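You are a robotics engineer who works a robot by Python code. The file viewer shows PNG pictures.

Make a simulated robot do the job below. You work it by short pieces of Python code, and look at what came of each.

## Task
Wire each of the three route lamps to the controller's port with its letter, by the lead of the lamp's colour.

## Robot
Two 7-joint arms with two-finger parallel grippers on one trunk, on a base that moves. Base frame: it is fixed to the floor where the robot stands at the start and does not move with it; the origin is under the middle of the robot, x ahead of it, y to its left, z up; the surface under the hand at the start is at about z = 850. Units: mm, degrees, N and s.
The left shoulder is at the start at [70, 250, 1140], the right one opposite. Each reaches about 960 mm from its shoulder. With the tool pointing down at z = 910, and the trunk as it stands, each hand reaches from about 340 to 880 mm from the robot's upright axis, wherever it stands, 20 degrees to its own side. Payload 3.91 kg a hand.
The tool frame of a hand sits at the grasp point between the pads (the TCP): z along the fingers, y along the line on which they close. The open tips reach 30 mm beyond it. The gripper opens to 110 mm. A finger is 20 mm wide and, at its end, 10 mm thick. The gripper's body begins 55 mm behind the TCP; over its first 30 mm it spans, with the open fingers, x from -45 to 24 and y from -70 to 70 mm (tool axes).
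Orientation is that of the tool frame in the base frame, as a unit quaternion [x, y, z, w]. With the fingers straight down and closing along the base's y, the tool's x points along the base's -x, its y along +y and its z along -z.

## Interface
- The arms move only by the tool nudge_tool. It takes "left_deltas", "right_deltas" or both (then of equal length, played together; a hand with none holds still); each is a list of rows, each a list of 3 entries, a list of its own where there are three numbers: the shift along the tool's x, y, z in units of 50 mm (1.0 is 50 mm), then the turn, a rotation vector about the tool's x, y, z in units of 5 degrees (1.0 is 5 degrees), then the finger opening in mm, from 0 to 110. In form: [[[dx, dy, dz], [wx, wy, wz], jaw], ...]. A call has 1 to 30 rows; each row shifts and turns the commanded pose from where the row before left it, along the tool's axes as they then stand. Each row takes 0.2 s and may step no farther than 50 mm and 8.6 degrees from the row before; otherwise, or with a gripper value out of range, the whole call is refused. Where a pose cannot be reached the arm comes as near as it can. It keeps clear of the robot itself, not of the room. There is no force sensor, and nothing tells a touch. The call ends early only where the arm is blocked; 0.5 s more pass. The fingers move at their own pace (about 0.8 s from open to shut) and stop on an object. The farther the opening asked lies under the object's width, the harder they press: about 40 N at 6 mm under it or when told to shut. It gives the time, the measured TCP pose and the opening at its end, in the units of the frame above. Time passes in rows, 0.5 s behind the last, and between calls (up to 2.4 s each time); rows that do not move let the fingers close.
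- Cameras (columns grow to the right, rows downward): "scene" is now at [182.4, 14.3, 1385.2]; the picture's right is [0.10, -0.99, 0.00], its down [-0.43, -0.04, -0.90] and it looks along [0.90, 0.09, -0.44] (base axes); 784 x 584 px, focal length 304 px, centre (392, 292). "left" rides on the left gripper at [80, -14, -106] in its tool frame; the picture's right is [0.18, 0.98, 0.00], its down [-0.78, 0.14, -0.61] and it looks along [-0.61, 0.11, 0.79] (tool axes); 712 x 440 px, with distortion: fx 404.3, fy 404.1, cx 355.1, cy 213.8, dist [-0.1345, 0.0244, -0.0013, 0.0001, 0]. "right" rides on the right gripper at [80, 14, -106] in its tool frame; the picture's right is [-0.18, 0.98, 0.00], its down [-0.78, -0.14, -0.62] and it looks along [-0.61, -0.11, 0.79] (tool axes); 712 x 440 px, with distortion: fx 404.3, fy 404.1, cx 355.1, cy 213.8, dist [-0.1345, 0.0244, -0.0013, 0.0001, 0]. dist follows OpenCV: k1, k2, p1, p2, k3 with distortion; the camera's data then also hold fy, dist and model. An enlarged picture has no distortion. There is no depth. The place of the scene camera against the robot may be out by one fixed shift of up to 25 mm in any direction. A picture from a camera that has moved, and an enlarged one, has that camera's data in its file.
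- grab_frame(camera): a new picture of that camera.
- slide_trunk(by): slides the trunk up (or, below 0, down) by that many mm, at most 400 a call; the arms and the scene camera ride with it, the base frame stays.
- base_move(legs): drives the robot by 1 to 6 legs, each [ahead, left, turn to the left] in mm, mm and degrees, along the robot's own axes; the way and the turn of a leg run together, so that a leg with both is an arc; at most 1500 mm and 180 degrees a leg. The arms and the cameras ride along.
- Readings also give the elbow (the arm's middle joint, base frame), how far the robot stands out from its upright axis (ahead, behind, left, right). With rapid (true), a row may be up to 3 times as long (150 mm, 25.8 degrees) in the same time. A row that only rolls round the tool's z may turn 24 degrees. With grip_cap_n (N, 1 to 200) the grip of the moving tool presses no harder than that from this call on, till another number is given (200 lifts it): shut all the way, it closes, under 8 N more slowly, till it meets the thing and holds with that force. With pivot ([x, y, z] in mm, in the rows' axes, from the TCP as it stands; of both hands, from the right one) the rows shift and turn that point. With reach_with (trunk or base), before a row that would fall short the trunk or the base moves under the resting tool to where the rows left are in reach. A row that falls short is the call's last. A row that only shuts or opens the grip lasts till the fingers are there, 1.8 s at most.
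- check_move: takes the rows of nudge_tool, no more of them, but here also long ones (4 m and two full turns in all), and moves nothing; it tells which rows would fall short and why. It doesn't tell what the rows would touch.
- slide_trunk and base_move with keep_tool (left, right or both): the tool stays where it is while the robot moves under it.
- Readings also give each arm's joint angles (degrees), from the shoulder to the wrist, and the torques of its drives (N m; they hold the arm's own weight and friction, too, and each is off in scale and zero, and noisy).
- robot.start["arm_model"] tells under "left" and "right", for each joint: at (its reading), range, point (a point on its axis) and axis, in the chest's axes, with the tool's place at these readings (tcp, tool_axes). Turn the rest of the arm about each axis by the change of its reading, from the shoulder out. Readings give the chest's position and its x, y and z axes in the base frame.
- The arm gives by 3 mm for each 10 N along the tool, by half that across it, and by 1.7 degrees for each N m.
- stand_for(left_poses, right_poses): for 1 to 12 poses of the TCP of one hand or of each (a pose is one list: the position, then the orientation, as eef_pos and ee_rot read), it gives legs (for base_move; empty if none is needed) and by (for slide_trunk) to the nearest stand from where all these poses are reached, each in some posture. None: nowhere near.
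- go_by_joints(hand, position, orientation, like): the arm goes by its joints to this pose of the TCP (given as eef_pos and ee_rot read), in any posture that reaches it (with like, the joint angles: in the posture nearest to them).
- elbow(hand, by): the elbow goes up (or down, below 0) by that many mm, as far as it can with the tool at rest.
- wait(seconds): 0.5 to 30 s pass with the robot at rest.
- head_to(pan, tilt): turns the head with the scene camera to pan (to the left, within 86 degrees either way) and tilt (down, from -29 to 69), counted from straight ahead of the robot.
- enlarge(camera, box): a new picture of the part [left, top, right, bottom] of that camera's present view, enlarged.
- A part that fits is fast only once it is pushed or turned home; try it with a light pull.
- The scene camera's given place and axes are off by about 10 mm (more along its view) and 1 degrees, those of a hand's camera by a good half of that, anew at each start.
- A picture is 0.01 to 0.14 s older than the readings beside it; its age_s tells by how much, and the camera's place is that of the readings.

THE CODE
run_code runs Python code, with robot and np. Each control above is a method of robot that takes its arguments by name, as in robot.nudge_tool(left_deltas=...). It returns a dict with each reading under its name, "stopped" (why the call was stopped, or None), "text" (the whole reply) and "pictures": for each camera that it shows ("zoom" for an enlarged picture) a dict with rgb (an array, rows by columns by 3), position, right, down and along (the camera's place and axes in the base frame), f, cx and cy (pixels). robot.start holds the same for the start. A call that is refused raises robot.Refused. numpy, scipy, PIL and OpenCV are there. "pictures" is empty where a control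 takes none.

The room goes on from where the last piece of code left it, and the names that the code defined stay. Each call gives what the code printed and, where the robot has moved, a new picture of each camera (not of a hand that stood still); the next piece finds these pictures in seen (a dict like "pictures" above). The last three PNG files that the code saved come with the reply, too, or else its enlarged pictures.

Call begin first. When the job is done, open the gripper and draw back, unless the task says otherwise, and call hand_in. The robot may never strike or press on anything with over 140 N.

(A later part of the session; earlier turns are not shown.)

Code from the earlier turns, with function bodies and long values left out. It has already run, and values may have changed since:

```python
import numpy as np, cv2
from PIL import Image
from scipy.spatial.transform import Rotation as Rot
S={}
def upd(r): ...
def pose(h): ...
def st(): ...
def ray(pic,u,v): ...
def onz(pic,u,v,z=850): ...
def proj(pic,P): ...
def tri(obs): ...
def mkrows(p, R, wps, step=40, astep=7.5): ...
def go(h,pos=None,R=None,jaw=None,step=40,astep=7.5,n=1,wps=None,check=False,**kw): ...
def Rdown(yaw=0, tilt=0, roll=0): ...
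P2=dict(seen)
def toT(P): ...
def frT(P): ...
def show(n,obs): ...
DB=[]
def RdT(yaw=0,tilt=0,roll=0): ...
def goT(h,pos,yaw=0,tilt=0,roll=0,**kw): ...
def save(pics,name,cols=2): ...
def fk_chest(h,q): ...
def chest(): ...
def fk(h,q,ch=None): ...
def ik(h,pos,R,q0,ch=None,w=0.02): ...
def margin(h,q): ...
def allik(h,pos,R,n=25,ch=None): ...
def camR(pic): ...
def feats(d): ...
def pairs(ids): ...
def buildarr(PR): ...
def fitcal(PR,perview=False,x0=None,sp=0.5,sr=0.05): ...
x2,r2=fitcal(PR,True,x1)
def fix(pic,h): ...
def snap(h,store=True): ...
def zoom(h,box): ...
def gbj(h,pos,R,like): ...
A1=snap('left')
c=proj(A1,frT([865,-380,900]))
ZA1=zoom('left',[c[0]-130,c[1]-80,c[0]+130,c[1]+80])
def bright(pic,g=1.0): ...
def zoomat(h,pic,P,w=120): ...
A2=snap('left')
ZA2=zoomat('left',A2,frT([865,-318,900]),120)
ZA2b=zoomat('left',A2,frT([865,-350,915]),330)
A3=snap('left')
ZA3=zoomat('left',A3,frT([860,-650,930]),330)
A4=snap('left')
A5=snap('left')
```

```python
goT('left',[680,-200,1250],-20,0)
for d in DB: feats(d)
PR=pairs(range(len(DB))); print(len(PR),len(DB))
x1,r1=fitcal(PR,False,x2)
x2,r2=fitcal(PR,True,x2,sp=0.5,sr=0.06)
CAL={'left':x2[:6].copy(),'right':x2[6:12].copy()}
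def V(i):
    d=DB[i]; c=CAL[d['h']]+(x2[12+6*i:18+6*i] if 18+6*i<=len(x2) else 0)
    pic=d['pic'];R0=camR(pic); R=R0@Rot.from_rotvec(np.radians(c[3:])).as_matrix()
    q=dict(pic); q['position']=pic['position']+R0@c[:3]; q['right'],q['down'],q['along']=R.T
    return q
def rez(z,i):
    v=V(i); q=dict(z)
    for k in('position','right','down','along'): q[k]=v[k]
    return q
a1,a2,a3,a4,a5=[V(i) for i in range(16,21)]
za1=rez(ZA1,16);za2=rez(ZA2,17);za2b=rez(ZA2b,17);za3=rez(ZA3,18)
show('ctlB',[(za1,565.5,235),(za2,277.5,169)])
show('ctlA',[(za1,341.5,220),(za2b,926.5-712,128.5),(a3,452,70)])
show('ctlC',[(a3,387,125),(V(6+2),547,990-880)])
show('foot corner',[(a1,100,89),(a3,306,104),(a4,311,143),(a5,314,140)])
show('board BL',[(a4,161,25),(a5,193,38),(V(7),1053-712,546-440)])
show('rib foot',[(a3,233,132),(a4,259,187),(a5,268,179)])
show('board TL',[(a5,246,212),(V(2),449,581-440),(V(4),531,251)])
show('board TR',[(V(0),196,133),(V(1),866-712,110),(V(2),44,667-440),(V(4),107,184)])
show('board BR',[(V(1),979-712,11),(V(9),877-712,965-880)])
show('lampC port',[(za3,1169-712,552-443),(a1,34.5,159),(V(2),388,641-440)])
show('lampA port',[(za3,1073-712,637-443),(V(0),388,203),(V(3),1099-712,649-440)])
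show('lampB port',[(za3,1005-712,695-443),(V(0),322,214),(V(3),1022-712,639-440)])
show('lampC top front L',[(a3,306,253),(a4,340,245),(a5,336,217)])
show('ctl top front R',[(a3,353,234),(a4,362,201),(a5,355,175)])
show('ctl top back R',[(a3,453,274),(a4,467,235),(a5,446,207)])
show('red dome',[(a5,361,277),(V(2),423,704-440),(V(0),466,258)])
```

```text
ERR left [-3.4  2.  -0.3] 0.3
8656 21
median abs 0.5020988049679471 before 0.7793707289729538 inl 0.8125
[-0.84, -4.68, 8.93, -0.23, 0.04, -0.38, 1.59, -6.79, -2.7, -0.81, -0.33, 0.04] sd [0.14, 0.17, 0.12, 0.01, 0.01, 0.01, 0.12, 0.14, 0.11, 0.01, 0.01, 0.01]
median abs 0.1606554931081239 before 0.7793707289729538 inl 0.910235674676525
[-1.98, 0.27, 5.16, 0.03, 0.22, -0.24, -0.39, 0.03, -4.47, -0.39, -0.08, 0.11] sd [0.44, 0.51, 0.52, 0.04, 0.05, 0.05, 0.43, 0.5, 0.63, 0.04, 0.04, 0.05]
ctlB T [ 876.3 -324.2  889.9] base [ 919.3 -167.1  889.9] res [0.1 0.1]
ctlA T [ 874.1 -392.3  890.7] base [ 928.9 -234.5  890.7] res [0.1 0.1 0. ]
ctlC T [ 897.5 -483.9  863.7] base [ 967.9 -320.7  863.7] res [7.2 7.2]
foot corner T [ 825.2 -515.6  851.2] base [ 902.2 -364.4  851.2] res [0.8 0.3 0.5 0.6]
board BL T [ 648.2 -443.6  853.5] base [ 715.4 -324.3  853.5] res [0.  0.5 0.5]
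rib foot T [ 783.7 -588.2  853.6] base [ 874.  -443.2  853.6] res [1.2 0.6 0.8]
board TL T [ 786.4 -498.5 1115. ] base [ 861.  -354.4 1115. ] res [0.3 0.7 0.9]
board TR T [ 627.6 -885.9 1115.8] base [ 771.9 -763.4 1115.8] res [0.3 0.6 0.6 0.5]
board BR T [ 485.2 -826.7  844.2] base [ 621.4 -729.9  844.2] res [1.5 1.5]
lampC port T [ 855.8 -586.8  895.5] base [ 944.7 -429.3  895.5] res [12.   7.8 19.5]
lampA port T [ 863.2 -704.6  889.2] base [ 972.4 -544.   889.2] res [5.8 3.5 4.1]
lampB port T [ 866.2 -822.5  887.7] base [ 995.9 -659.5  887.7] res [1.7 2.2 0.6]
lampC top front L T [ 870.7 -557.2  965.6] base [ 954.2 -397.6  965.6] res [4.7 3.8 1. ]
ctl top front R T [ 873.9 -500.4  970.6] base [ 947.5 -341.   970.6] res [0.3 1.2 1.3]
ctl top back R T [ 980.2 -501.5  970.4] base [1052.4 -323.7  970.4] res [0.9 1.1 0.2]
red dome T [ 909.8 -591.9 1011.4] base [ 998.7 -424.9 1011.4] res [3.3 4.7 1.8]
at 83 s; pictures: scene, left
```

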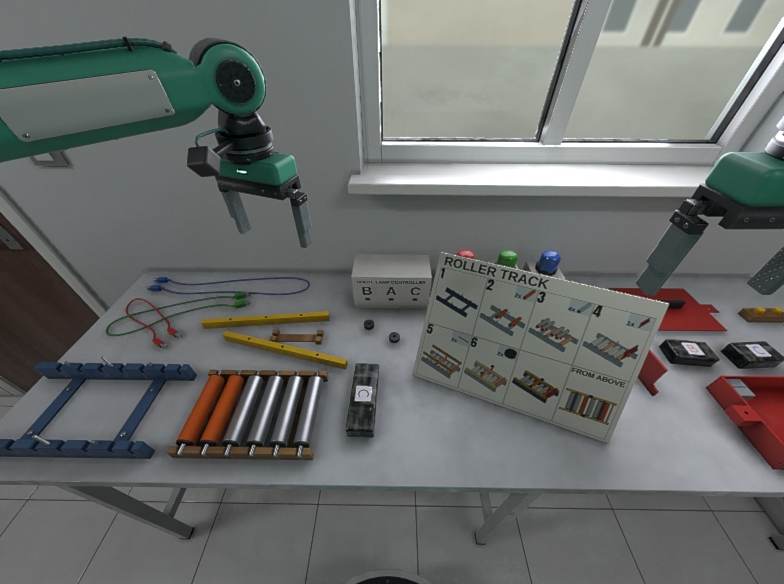

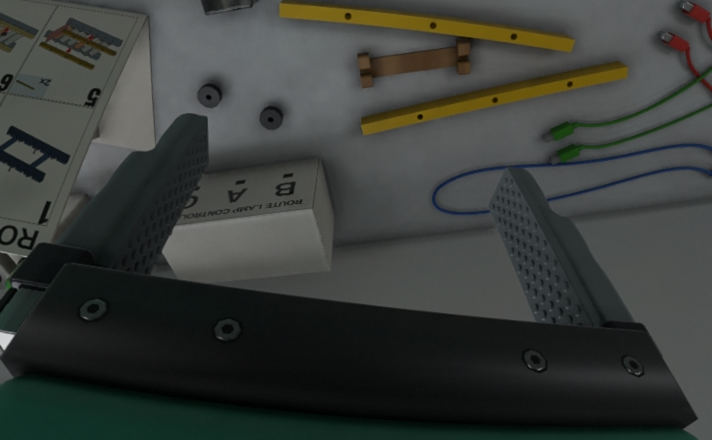

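```python
r=goT('left',[600,-300,1330],-90,0,0,check=True)
goT('left',[600,-300,1330],-90,0,0,jaw=30)
r=upd(robot.head_to(pan=10,tilt=15))
G1=snap('scene'); st()
p,R=pose('left')
c=proj(G1,p+R.apply([0,0,-100])); print(c, toT(G1['position']))
ZG1=zoom('scene',[c[0]-190,c[1]-141,c[0]+190,c[1]+141])
def drawgrid(z,p,R,plane,name,rng1=range(-100,141,20),rng2=range(-260,41,20),off=0):
    im=np.ascontiguousarray(bright(z,0.8)); im=cv2.resize(im,None,fx=1.6,fy=1.6,interpolation=cv2.INTER_CUBIC)
    def P(a,b):
        v=[a,off,b] if plane=='xz' else [off,a,b]
        return tuple(int(round(x*1.6)) for x in proj(z,p+R.apply(v)))
    for a in rng1:
        for b in rng2: cv2.circle(im,P(a,b),2,(255,0,0) if a and b else (255,255,0),-1)
        cv2.putText(im,str(a),P(a,rng2[-1]),0,0.4,(0,0,255),1)
    for b in rng2: cv2.putText(im,str(b),P(rng1[0],b),0,0.4,(0,0,255),1)
    Image.fromarray(im).save(name)
drawgrid(ZG1,p,R,'xz','a.png')
```

```text
every row is in reach
left [ 643.6 -192.4 1329.5] x [-0.179, 0.984, -0.0] y [0.984, 0.179, 0.003] z [0.003, 0.0, -1.0] w 30.4 q [113.3, 28.4, -86.4, 98.4, 112.5, -100.9, -16.5] elbow [459.1, 121.7, 1443.7]
right [ 598.9 -626.8 1310.6] x [-0.985, -0.173, 0.004] y [-0.173, 0.985, -0.004] z [-0.004, -0.004, -1.0] w 110.2 q [110.3, 69.8, -77.5, 122.9, -65.6, 112.1, -121.4] elbow [451.3, -936.2, 1358.8]
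base [132.9, -363.3, 9.8] chest [139.8, -363.3, 1298.7] clock 88.0 out [587.0, 290.0, 490.0, 696.0]
[393.  325.8] [ 255.2 -359.6 1567.7]
at 88 s; pictures: scene, left, a.png
```

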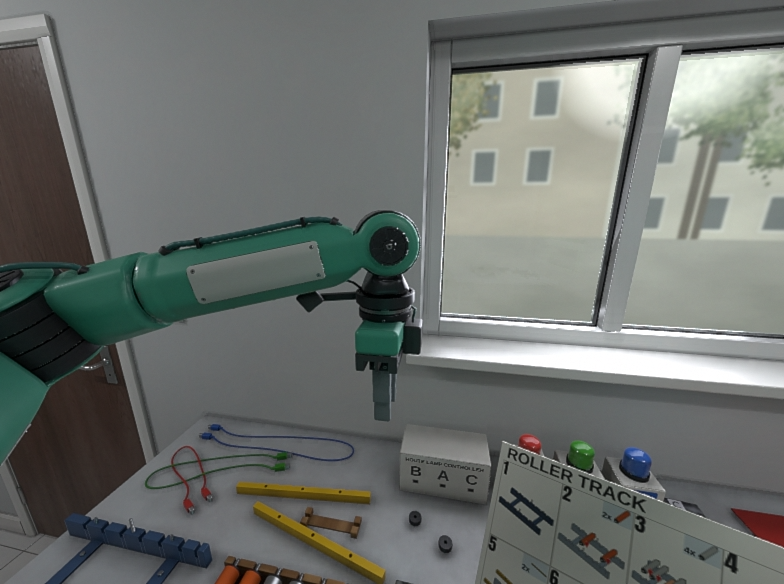

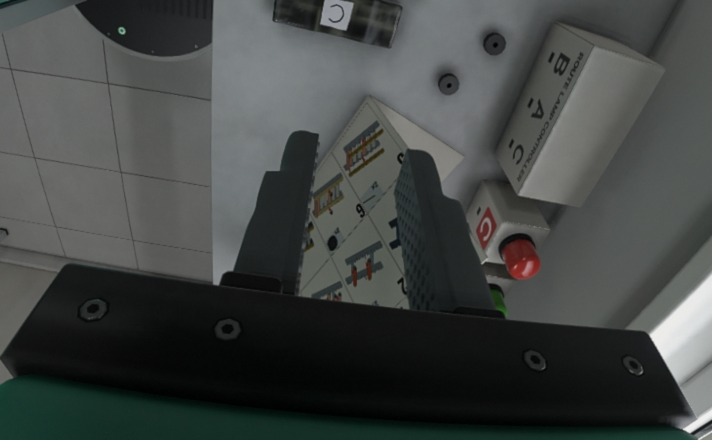

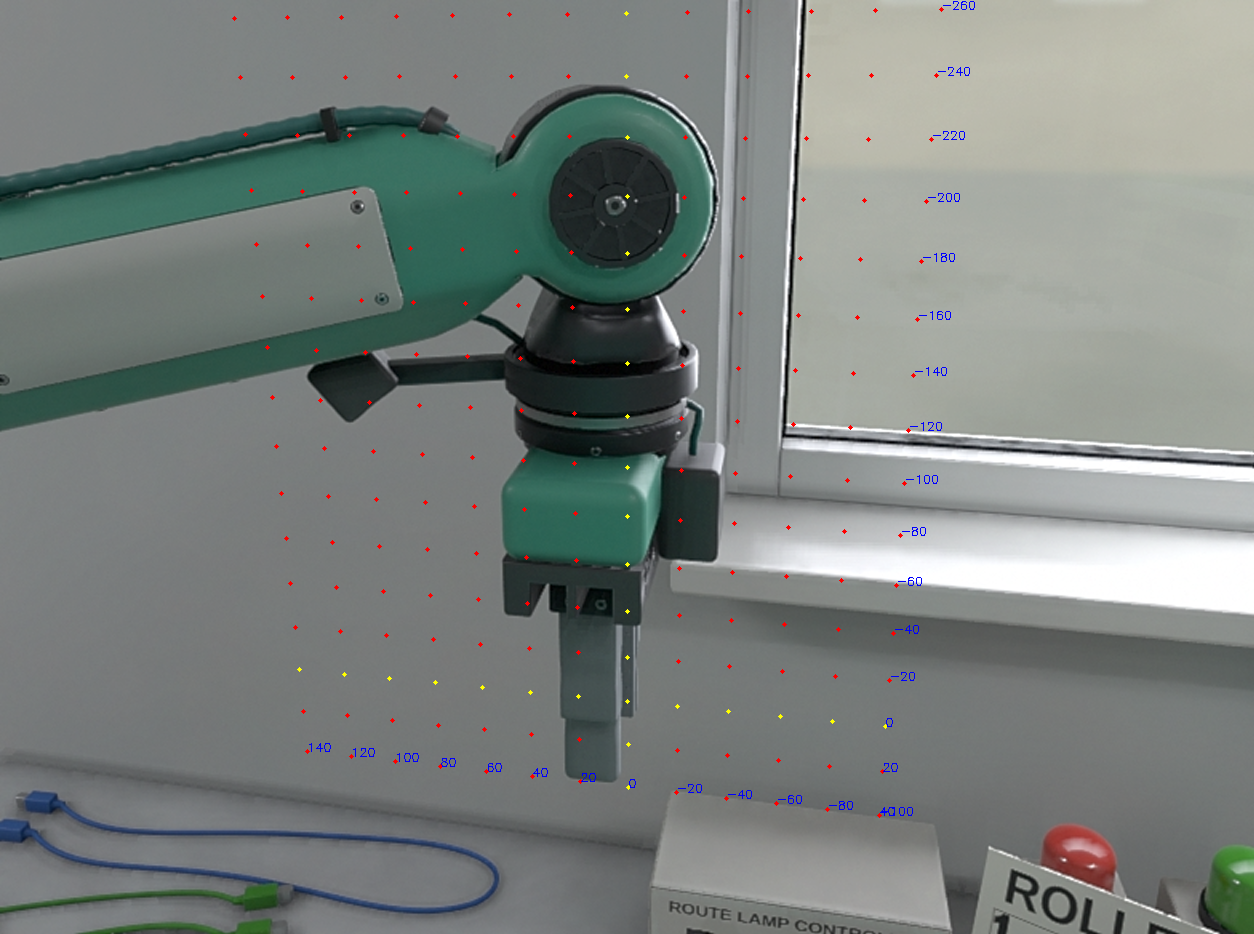

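```python
goT('left',[600,-130,1250],0,0,0,jaw=110)
r=upd(robot.base_move(legs=[[0,380,0]]))
r=upd(robot.head_to(pan=10,tilt=42))
goT('left',[760,230,1100],0,-10,0)
B1=snap('left'); st()
ZB1=zoomat('left',B1,frT([880,280,850]),400)
```

```text
left [ 707.3  356.  1099. ] x [-0.971, -0.168, 0.172] y [-0.17, 0.985, 0.003] z [-0.17, -0.027, -0.985] w 110.1 q [97.9, 31.5, -105.1, 72.2, 105.8, -89.4, 38.6] elbow [404.4, 521.0, 1339.9]
right [ 533.2 -248.4 1309.9] x [-0.985, -0.175, 0.004] y [-0.175, 0.985, -0.004] z [-0.004, -0.004, -1.0] w 110.2 q [110.5, 69.8, -77.3, 122.8, -65.4, 112.3, -121.3] elbow [388.1, -556.7, 1356.6]
base [68.9, 16.0, 10.1] chest [74.8, 16.0, 1295.7] clock 97.0 out [781.0, 290.0, 524.0, 696.0]
at 97 s; pictures: scene, right, left, 127_zoom.png
```

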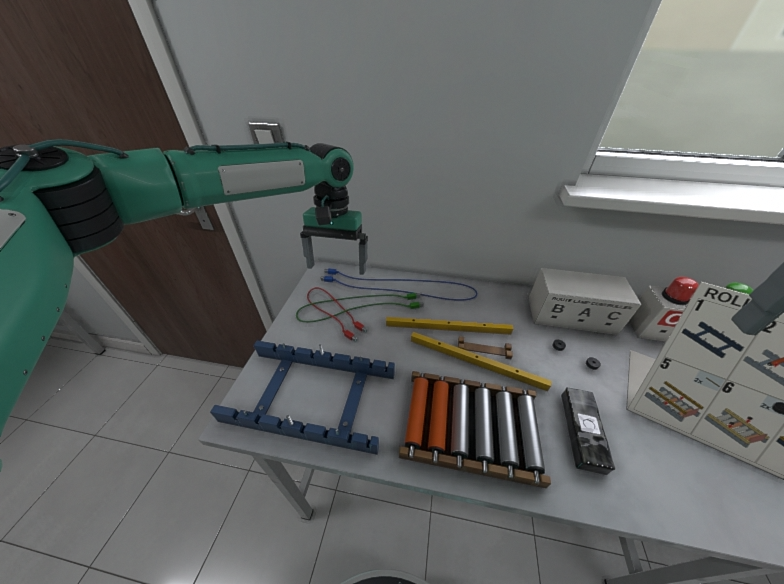

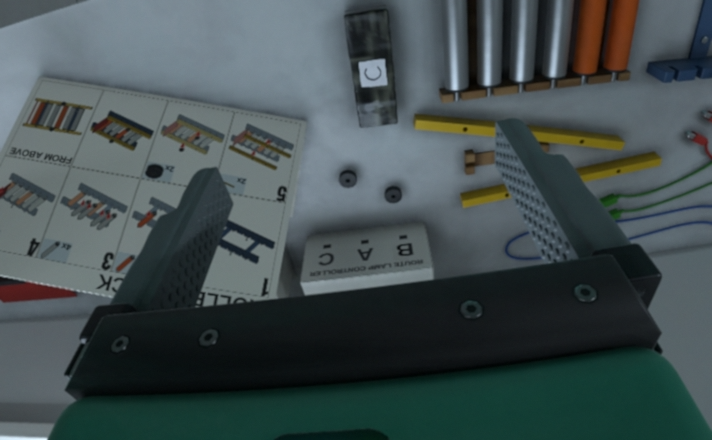

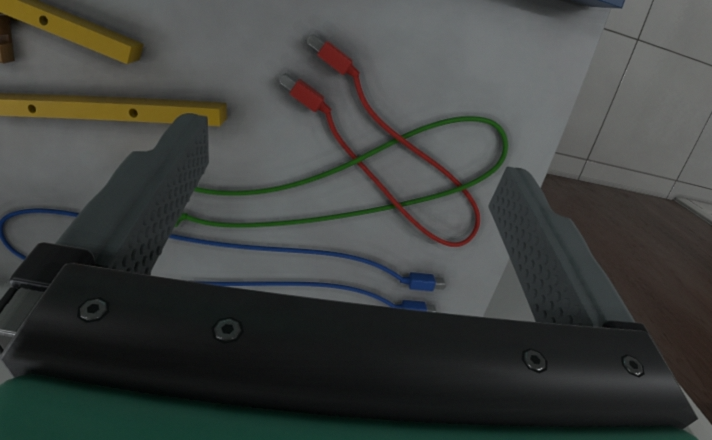

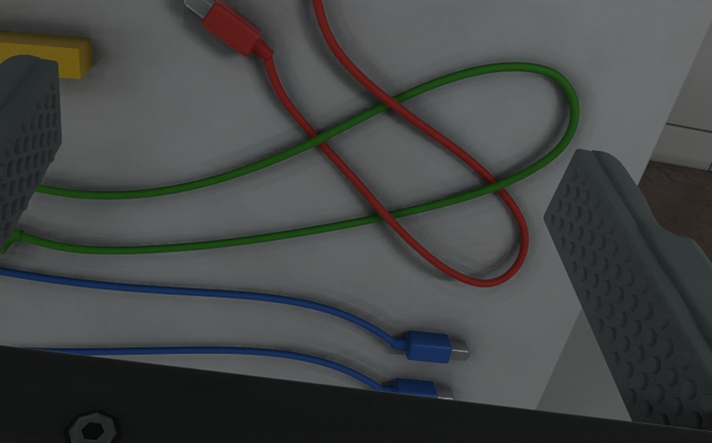

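```python
z1=zoomat('left',B1,frT([880,310,852]),200)
goT('left',[760,230,960],0,0,0)
B2=snap('left')
z2=zoomat('left',B2,frT([785,225,855]),200)
goT('left',[790,170,940],60,25,0)
B3=snap('left')
z3=zoomat('left',B3,frT([785,225,855]),240)
st()
save([bright(z1),bright(B2),bright(z2),bright(z3)],'a.png')
```

```text
left [747.7 302.9 939.1] x [-0.314, -0.851, -0.422] y [-0.938, 0.347, -0.003] z [0.149, 0.394, -0.907] w 110.1 q [87.6, 17.6, -115.6, 71.4, 72.6, -75.4, 121.1] elbow [459.7, 443.8, 1273.4]
right [ 533.3 -248.9 1309.8] x [-0.985, -0.175, 0.004] y [-0.175, 0.985, -0.002] z [-0.004, -0.002, -1.0] w 110.2 q [110.4, 69.8, -77.4, 123.0, -65.5, 112.2, -121.3] elbow [388.3, -557.4, 1360.2]
base [68.9, 16.0, 10.1] chest [74.6, 14.0, 1296.5] clock 101.6 out [786.0, 290.0, 439.0, 696.0]
at 102 s; pictures: scene, left, a.png
```

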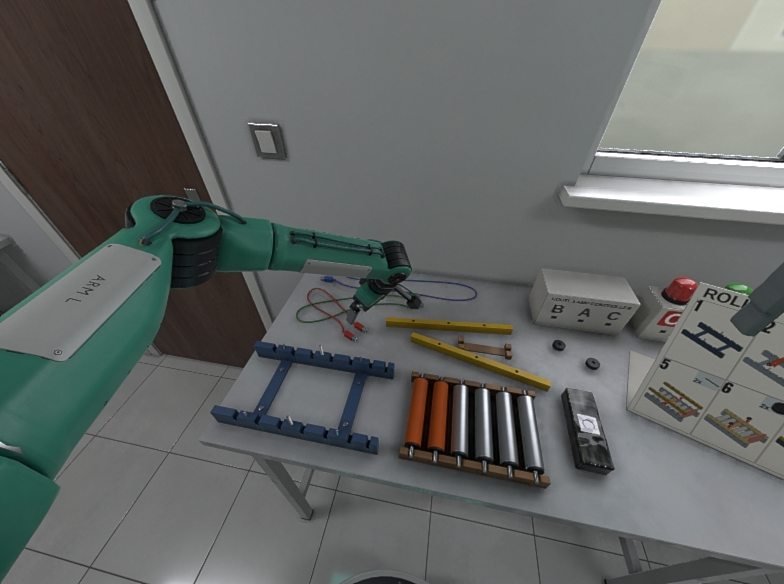

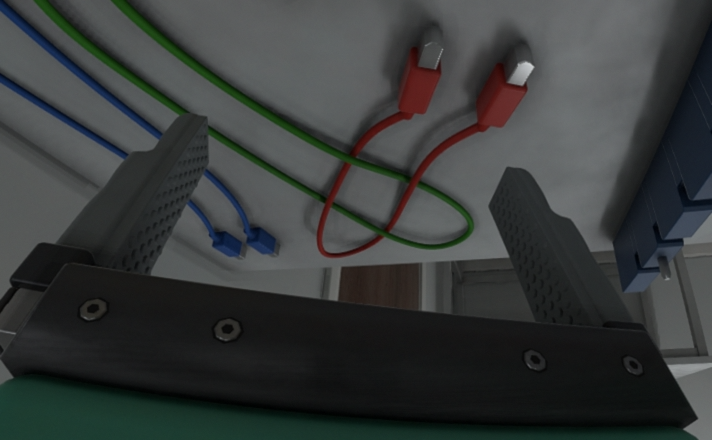

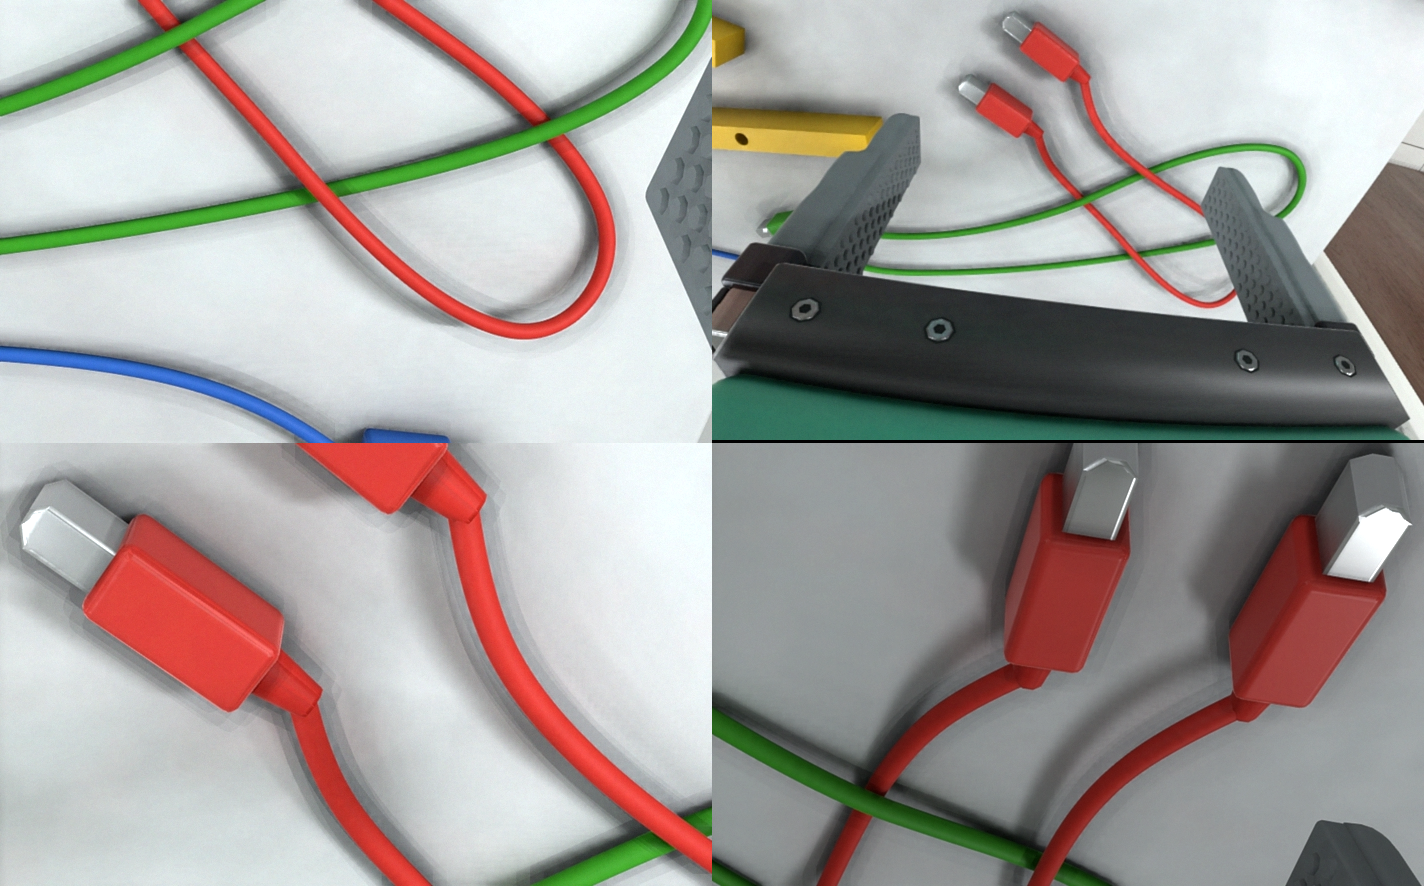

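```python
def onplaneT(pic,u,v,axis,val):
    o,d=ray(pic,u,v); o=toT(o);d=toT(d); return o+d*(val-o[axis])/d[axis]
for uv in [(211,108),(356,133),(347,230),(198,206),(217,117),(349,139),(341,222),(206,199)]: print(onplaneT(za2,*uv,0,876.3))
print(toT(onz(z2,170,620-443,864)),toT(onz(z2,50,530-443,860)))
goT('left',[810,215,915],50,35,0)
B4=snap('left')
z4=zoomat('left',B4,frT([795,212,857]),170)
goT('left',[800,215,940],50,20,0)
goT('left',[775,230,915],-40,20,0)
B5=snap('left')
z5=zoomat('left',B5,frT([765,232,857]),200)
st()
save([bright(B4),bright(z4),bright(B5),bright(z5)],'a.png')
```

```text
[ 876.3 -331.3  884.5]
[ 876.3 -317.   884.6]
[ 876.3 -316.9  895.3]
[ 876.3 -331.4  895.2]
[ 876.3 -330.6  885.4]
[ 876.3 -317.6  885.4]
[ 876.3 -317.6  894.5]
[ 876.3 -330.7  894.4]
[778.1 195.4 864. ] [769.2 176.3 860. ]
left [722.5 361.4 915.6] x [-0.816, 0.47, -0.336] y [0.498, 0.867, 0.004] z [0.293, -0.164, -0.942] w 110.1 q [85.9, 37.6, -114.5, 80.4, 89.2, -43.0, 4.7] elbow [374.1, 556.0, 1266.8]
right [ 534.1 -246.4 1310. ] x [-0.985, -0.175, 0.004] y [-0.175, 0.985, -0.004] z [-0.004, -0.004, -1.0] w 110.2 q [111.0, 69.8, -77.9, 122.8, -65.3, 112.2, -121.4] elbow [387.6, -553.6, 1356.3]
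base [68.9, 16.0, 10.1] chest [73.5, 15.2, 1295.5] clock 108.2 out [760.0, 290.0, 564.0, 695.0]
at 108 s; pictures: scene, left, a.png
```

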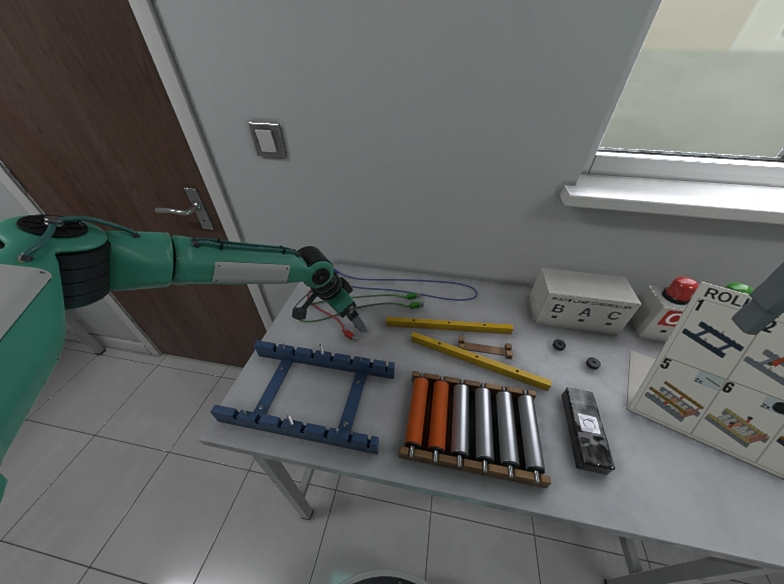

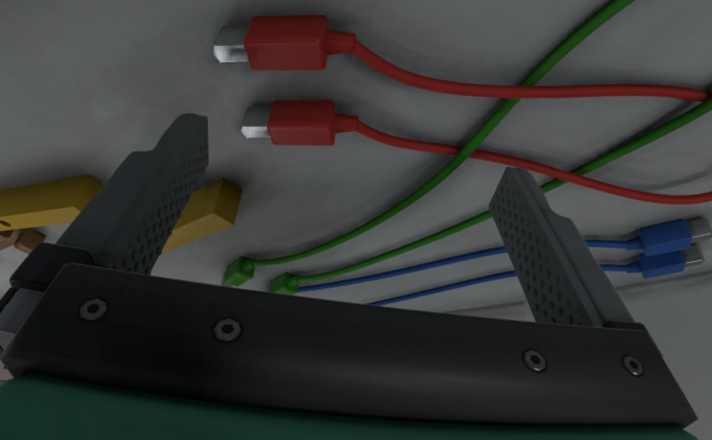

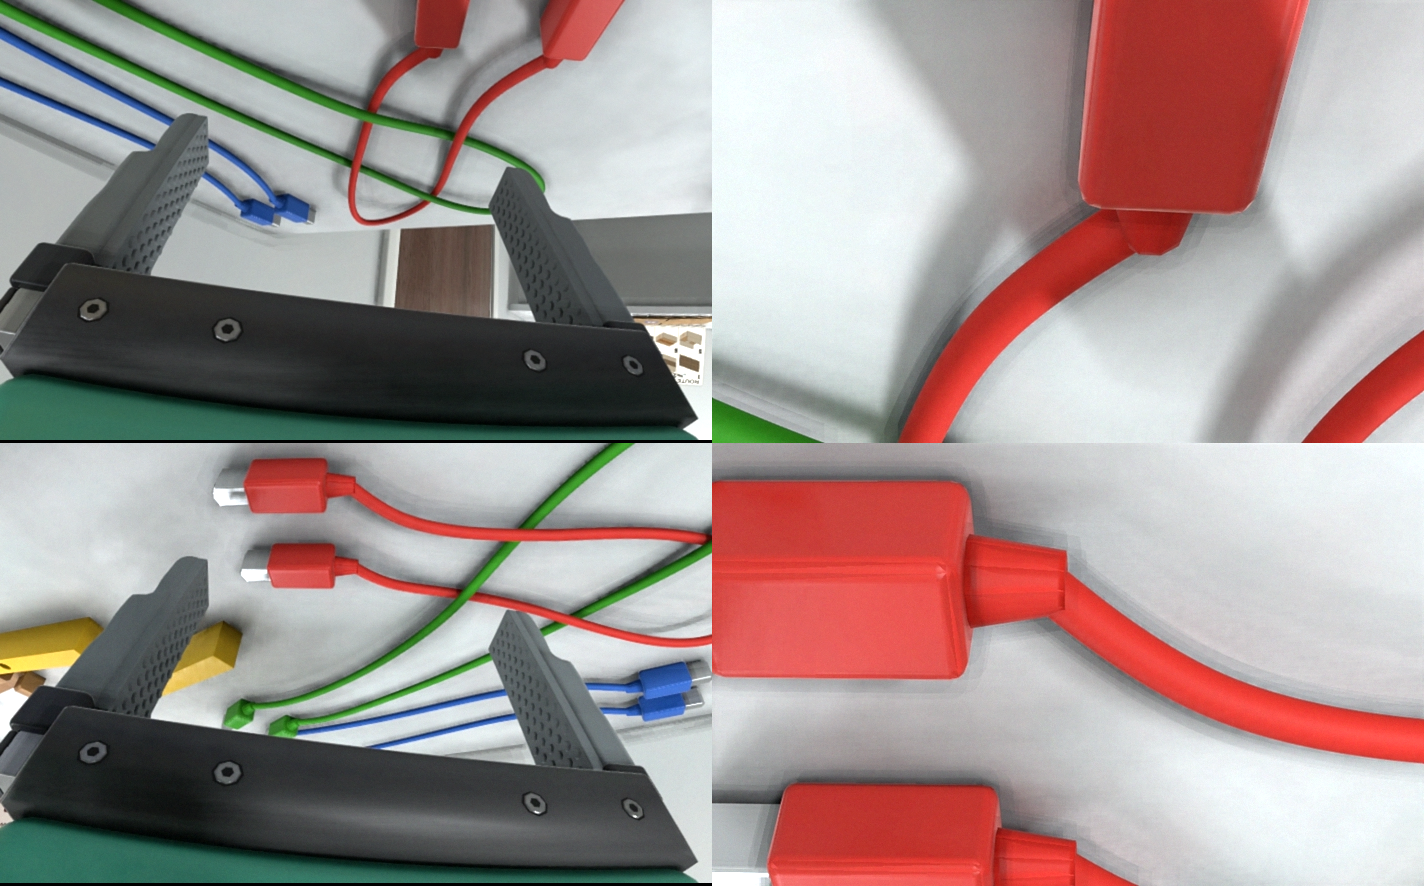

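```python
z6=zoom('left',[200,0,370,105])
goT('left',[775,215,940],0,20,0)
goT('left',[765,180,915],50,35,0)
B6=snap('left')
z7=zoomat('left',B6,frT([772,181,857]),130)
save([bright(z6),bright(z7),bright(B6)],'a.png')
```

```text
at 112 s; pictures: scene, left, a.png
```

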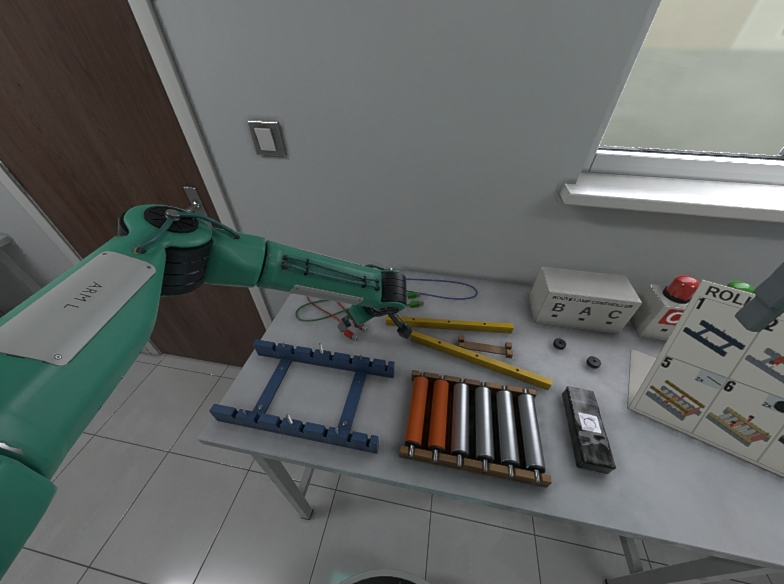

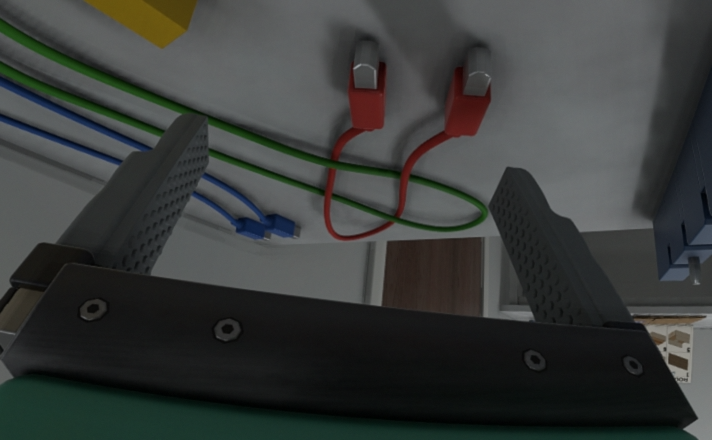

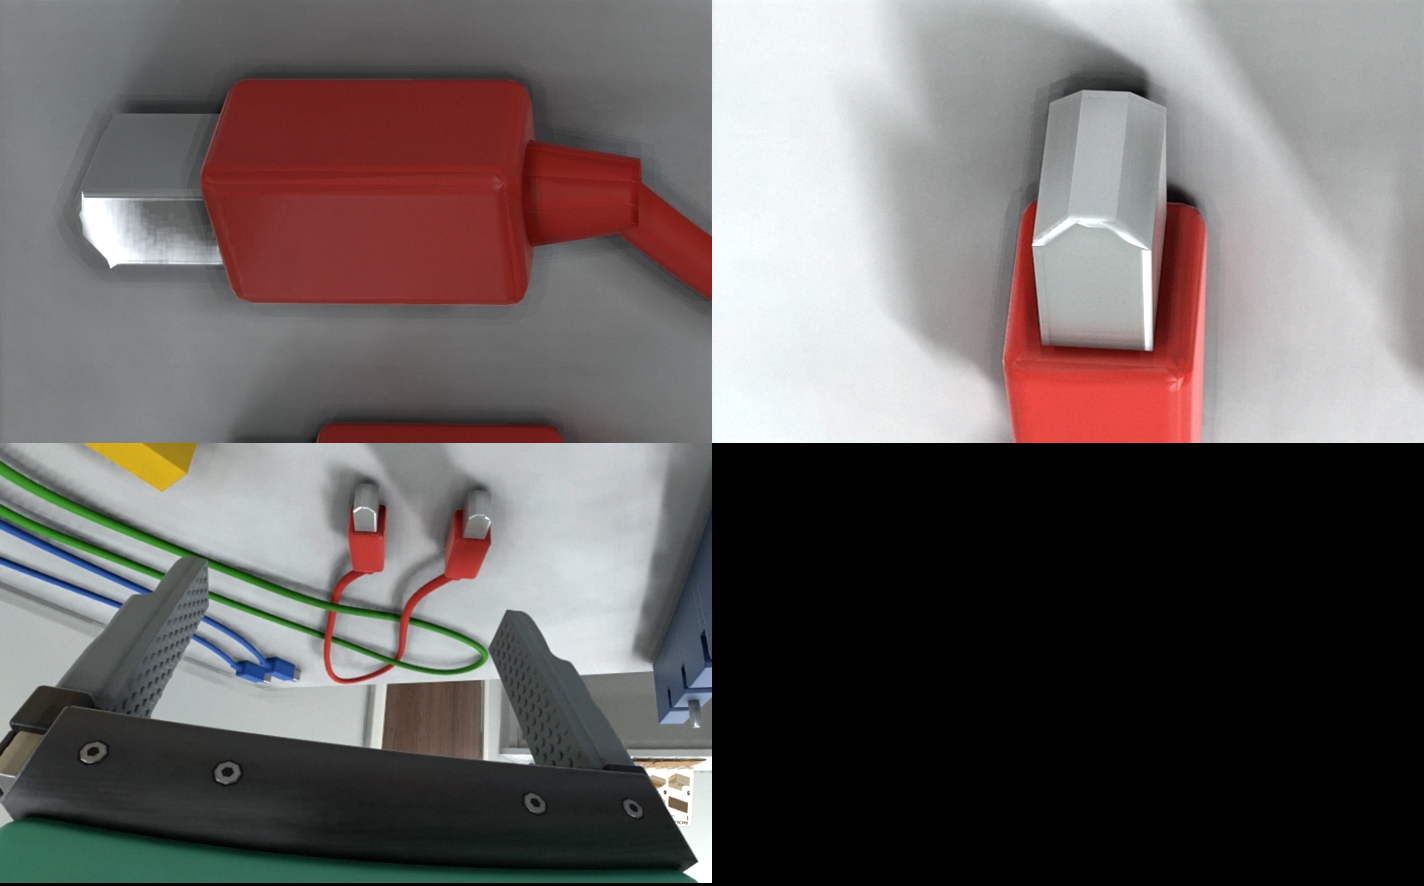

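```python
goT('left',[780,170,1000],30,10,0)
goT('left',[850,60,960],-10,10,0)
B7=snap('left')
z8=zoomat('left',B7,frT([905,50,857]),200)
goT('left',[850,200,1000],-10,10,0)
goT('left',[900,370,950],0,20,0)
B8=snap('left')
z9=zoomat('left',B8,frT([985,370,857]),200)
st()
save([bright(B7),bright(z8),bright(B8),bright(z9)],'a.png')
```

```text
ERR left [ 2.4  1.  -1.7] 0.1
left [821.4 519.7 952. ] x [-0.926, -0.157, -0.342] y [-0.169, 0.986, 0.005] z [0.337, 0.062, -0.94] w 110.1 q [82.0, 32.8, -102.3, 49.7, 88.4, -53.7, 19.8] elbow [397.0, 531.1, 1240.1]
right [ 534.  -246.4 1310.7] x [-0.985, -0.175, 0.004] y [-0.175, 0.985, -0.004] z [-0.004, -0.004, -1.0] w 110.2 q [110.8, 69.6, -77.1, 122.6, -65.1, 112.7, -121.2] elbow [386.9, -556.5, 1352.1]
base [68.9, 16.0, 10.1] chest [75.1, 17.0, 1293.6] clock 120.4 out [850.0, 290.0, 523.0, 695.0]
at 120 s; pictures: scene, left, a.png
```

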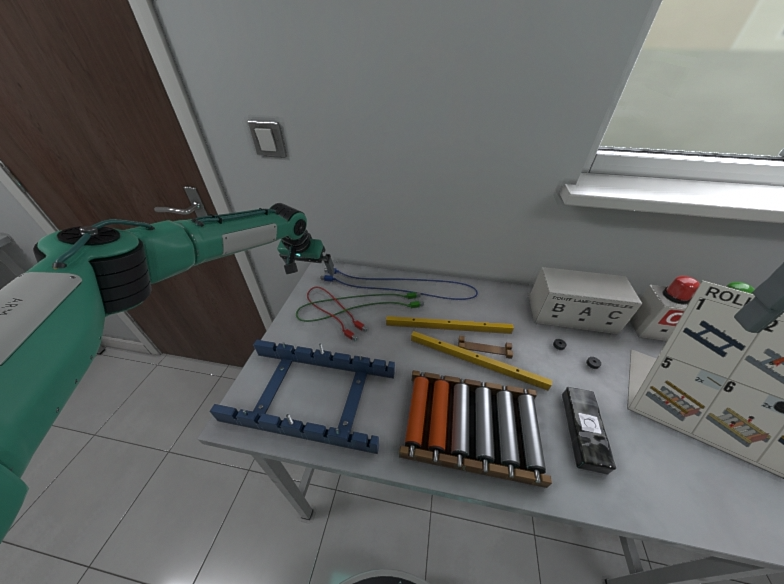

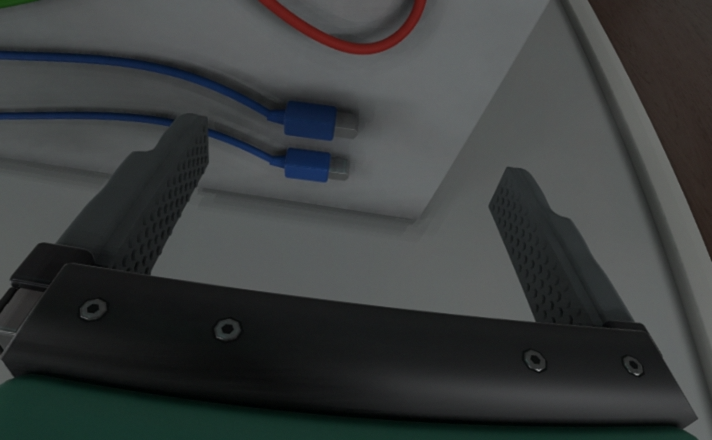

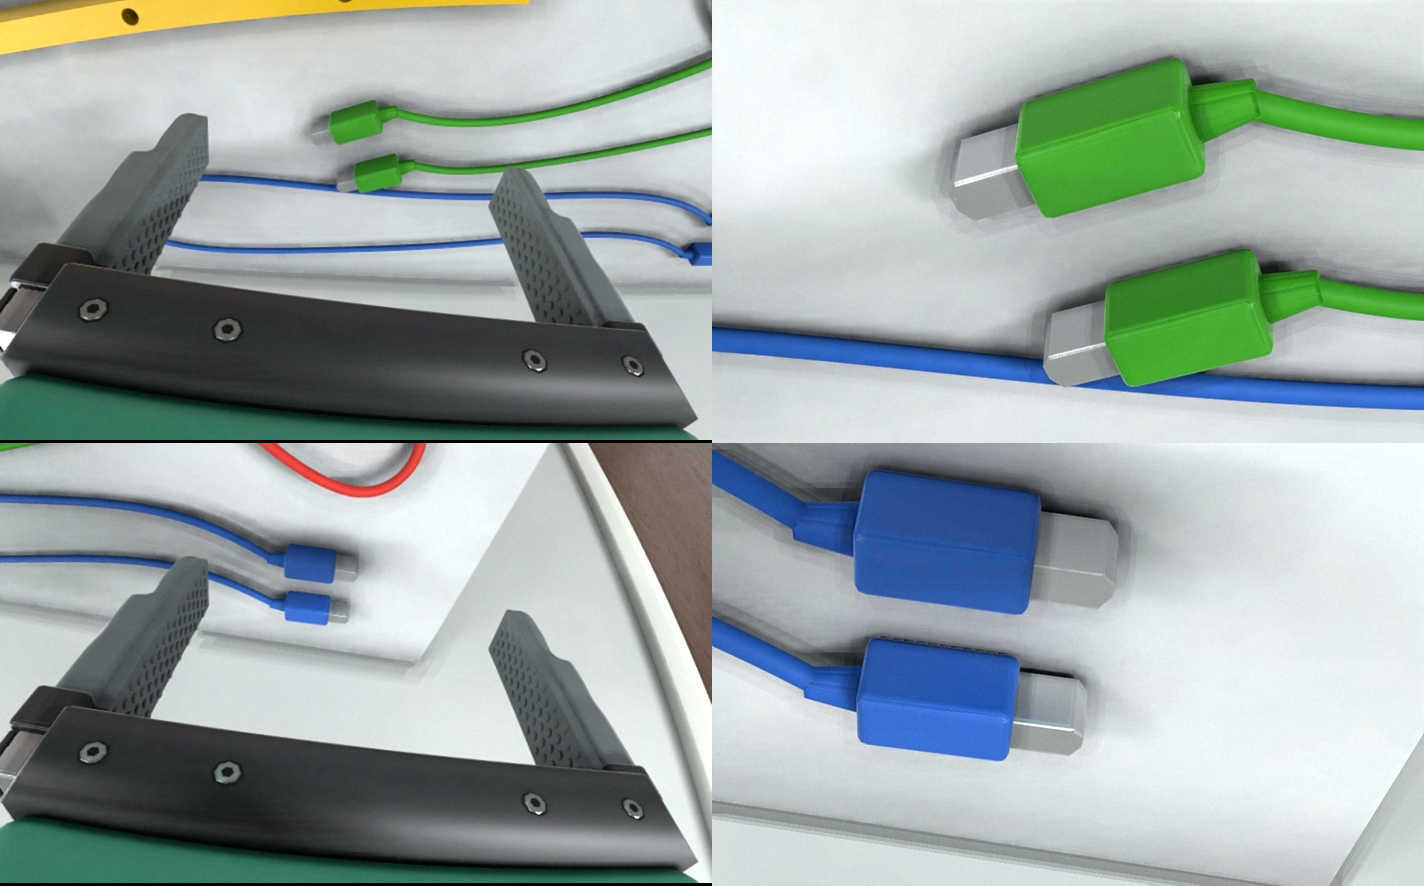

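```python
goT('left',[700,330,1200],0,0,0)
gbj('right',frT([520,-250,1280]),RdT(0,0),[110,65,-95,120,105,-100,50])
st()
goT('right',[480,-400,1150],80,0,0)
C1=snap('right')
r=upd(robot.head_to(pan=0,tilt=45))
st()
```

```text
left [ 631.4  447.1 1201.2] x [-0.985, -0.175, -0.003] y [-0.175, 0.984, -0.006] z [0.005, -0.006, -1.0] w 110.1 q [107.8, 51.1, -101.0, 91.6, 101.0, -92.3, 39.9] elbow [294.0, 612.9, 1373.2]
right [ 555.5 -155.7 1280.8] x [-0.985, -0.175, 0.002] y [-0.175, 0.985, 0.004] z [-0.002, 0.004, -1.0] w 110.2 q [113.2, 57.3, -87.3, 121.0, 112.5, -101.9, 66.2] elbow [449.4, -501.7, 1385.5]
base [68.9, 16.0, 10.1] chest [74.2, 16.5, 1293.3] clock 128.5 out [682.0, 290.0, 628.0, 647.0]
left [ 631.5  446.7 1201.6] x [-0.985, -0.175, -0.003] y [-0.175, 0.984, -0.006] z [0.005, -0.006, -1.0] w 110.1 q [107.8, 51.1, -101.0, 91.5, 101.0, -92.3, 39.8] elbow [294.7, 611.9, 1370.8]
right [ 542.7 -312.4 1151. ] x [-0.006, -1.0, -0.001] y [-1.0, 0.006, -0.004] z [0.004, 0.001, -1.0] w 110.2 q [95.6, 84.6, -87.3, 128.6, 95.3, -95.9, -35.4] elbow [303.9, -598.8, 1300.5]
base [68.9, 16.0, 10.1] chest [73.6, 16.4, 1293.6] clock 132.9 out [682.0, 290.0, 627.0, 720.0]
at 133 s; pictures: scene, right, left
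```

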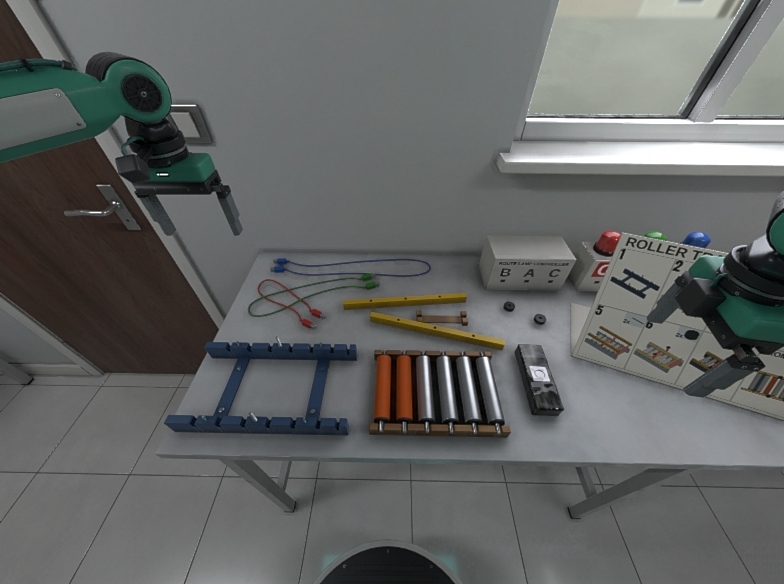

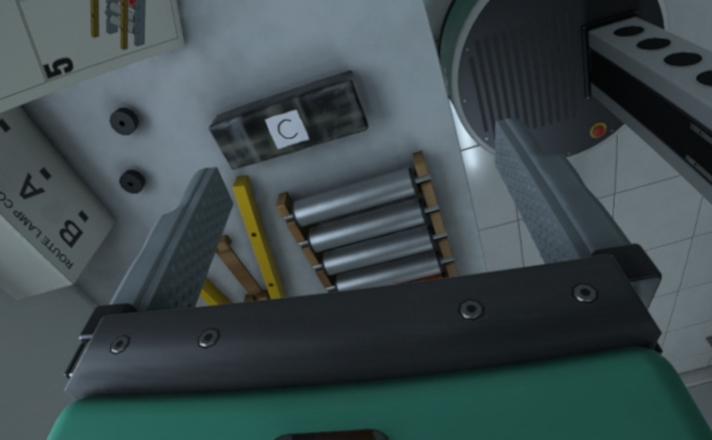

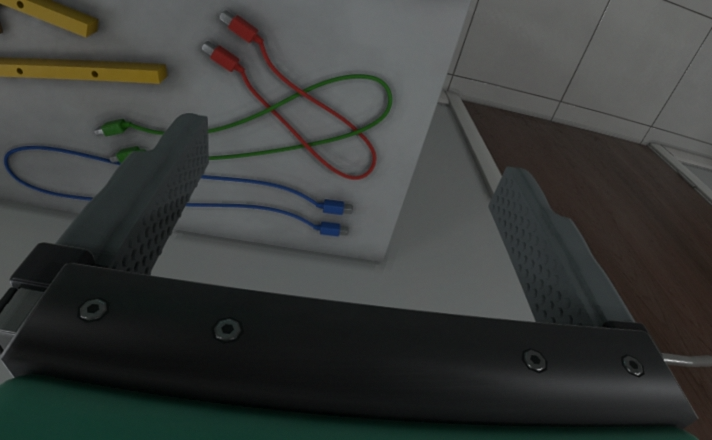

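```python
sc=seen['scene']
for uv in [(290,511),(574,517)]: print('leg',toT(onz(sc,*uv,0)))
print('leg',toT(onz(P2['scene'],208,526,0)),toT(onz(P2['scene'],471,531,0)),toT(onz(P2['scene'],735,533,0)))
print('col',toT(onz(C1,588,60,280)),'base front',toT(onz(C1,447,60,280)))
L=fix(seen['left'],'left')
print('table corner',toT(onz(L,383,262)),toT(onz(B8,420,219)),'left edge',toT(onz(L,470,20)),'back',toT(onz(L,170,232)))
print('front edge',toT(onz(C1,430,20)),toT(onz(C1,483,250)))
for d in DB: feats(d)
PR=pairs(range(len(DB))); print(len(PR),len(DB))
x2,r2=fitcal(PR,True,x2,sp=0.5,sr=0.06)
```

```text
leg [476.  416.4   0. ]
leg [ 457.  -724.6    0. ]
leg [475.5 422.9   0. ] [ 453.7 -723.7    0. ] [  442.4 -1860.9     0. ]
col [ 11.  -10.1 280. ] base front [ 351.9 -123.   280. ]
table corner [1058.7  440.7  850. ] [1054.9  440.7  850. ] left edge [691.3 450.7 850. ] back [1060.3  109.1  850. ]
front edge [ 415.4 -374.7  850. ] [420.8 -53.2 850. ]
9480 30
median abs 0.16872771840019013 before 0.8032257399021188 inl 0.8947257383966245
[-2.31, 0.54, 4.9, 0.06, 0.27, -0.23, -0.13, -0.17, -4.8, -0.4, -0.08, 0.1] sd [0.34, 0.43, 0.39, 0.04, 0.04, 0.03, 0.29, 0.43, 0.49, 0.04, 0.03, 0.03]
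at 133 s; pictures: none, as the robot has not moved
```

```python
CAL={'left':x2[:6].copy(),'right':x2[6:12].copy()}
goT('right',[520,-250,1310],30,0,0)
goT('left',[720,200,980],0,0,0)
goT('right',[600,50,1340],50,-5,0)
C2=snap('right',False); st()
def wristframe(h,q=None,ch=None,corr=True):
    t,Rt,pts,axs=fk(h,S[h+'_joint angles'] if q is None else q,ch)
    return t,Rt,pts,axs
t,Rt,pts,axs=wristframe('left'); p,R=pose('left'); w=p+R.apply([0,0,-190])
fa=pts[4]-pts[5]; fa/=np.linalg.norm(fa); ax=axs[5]
ZC2=zoomat('right',C2,w+fa*50,400)
def drawgrid2(z,o,e1,e2,r1,r2,name):
    im=np.ascontiguousarray(bright(z,0.8)); im=cv2.resize(im,None,fx=1.6,fy=1.6,interpolation=cv2.INTER_CUBIC)
    def P(a,b): return tuple(int(round(x*1.6)) for x in proj(z,o+a*e1+b*e2))
    for a in r1:
        for b in r2: cv2.circle(im,P(a,b),2,(255,0,0) if a and b else (255,255,0),-1)
        cv2.putText(im,str(a),P(a,r2[-1]),0,0.4,(0,0,255),1)
    for b in r2: cv2.putText(im,str(b),P(r1[0],b),0,0.4,(0,0,255),1)
    Image.fromarray(im).save(name)
drawgrid2(ZC2,w,fa,ax,range(-60,201,20),range(-60,61,20),'a.png')
print(toT(fa),toT(ax),toT(C2['position']-w))
```

```text
ERR right [-0.8  2.2 -2.5] 0.4
left [672.6 323.9 978.5] x [-0.984, -0.177, 0.002] y [-0.177, 0.984, 0.0] z [-0.002, -0.0, -1.0] w 110.1 q [87.2, 35.0, -105.1, 86.3, 88.6, -73.1, 52.1] elbow [389.2, 543.4, 1277.6]
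right [ 582.8  155.4 1340.5] x [-0.504, -0.859, 0.088] y [-0.863, 0.505, -0.005] z [-0.04, -0.078, -0.996] w 110.2 q [114.7, 8.4, -87.5, 82.7, 115.6, -103.2, 27.3] elbow [546.2, -193.8, 1469.5]
base [68.9, 16.0, 10.1] chest [75.5, 17.1, 1300.4] clock 139.3 out [703.0, 290.0, 547.0, 353.0]
[-0.6  0.8  0.3] [-0.8 -0.6 -0. ] [-175.  -193.4  288.5]
at 139 s; pictures: scene, right, left, a.png
```

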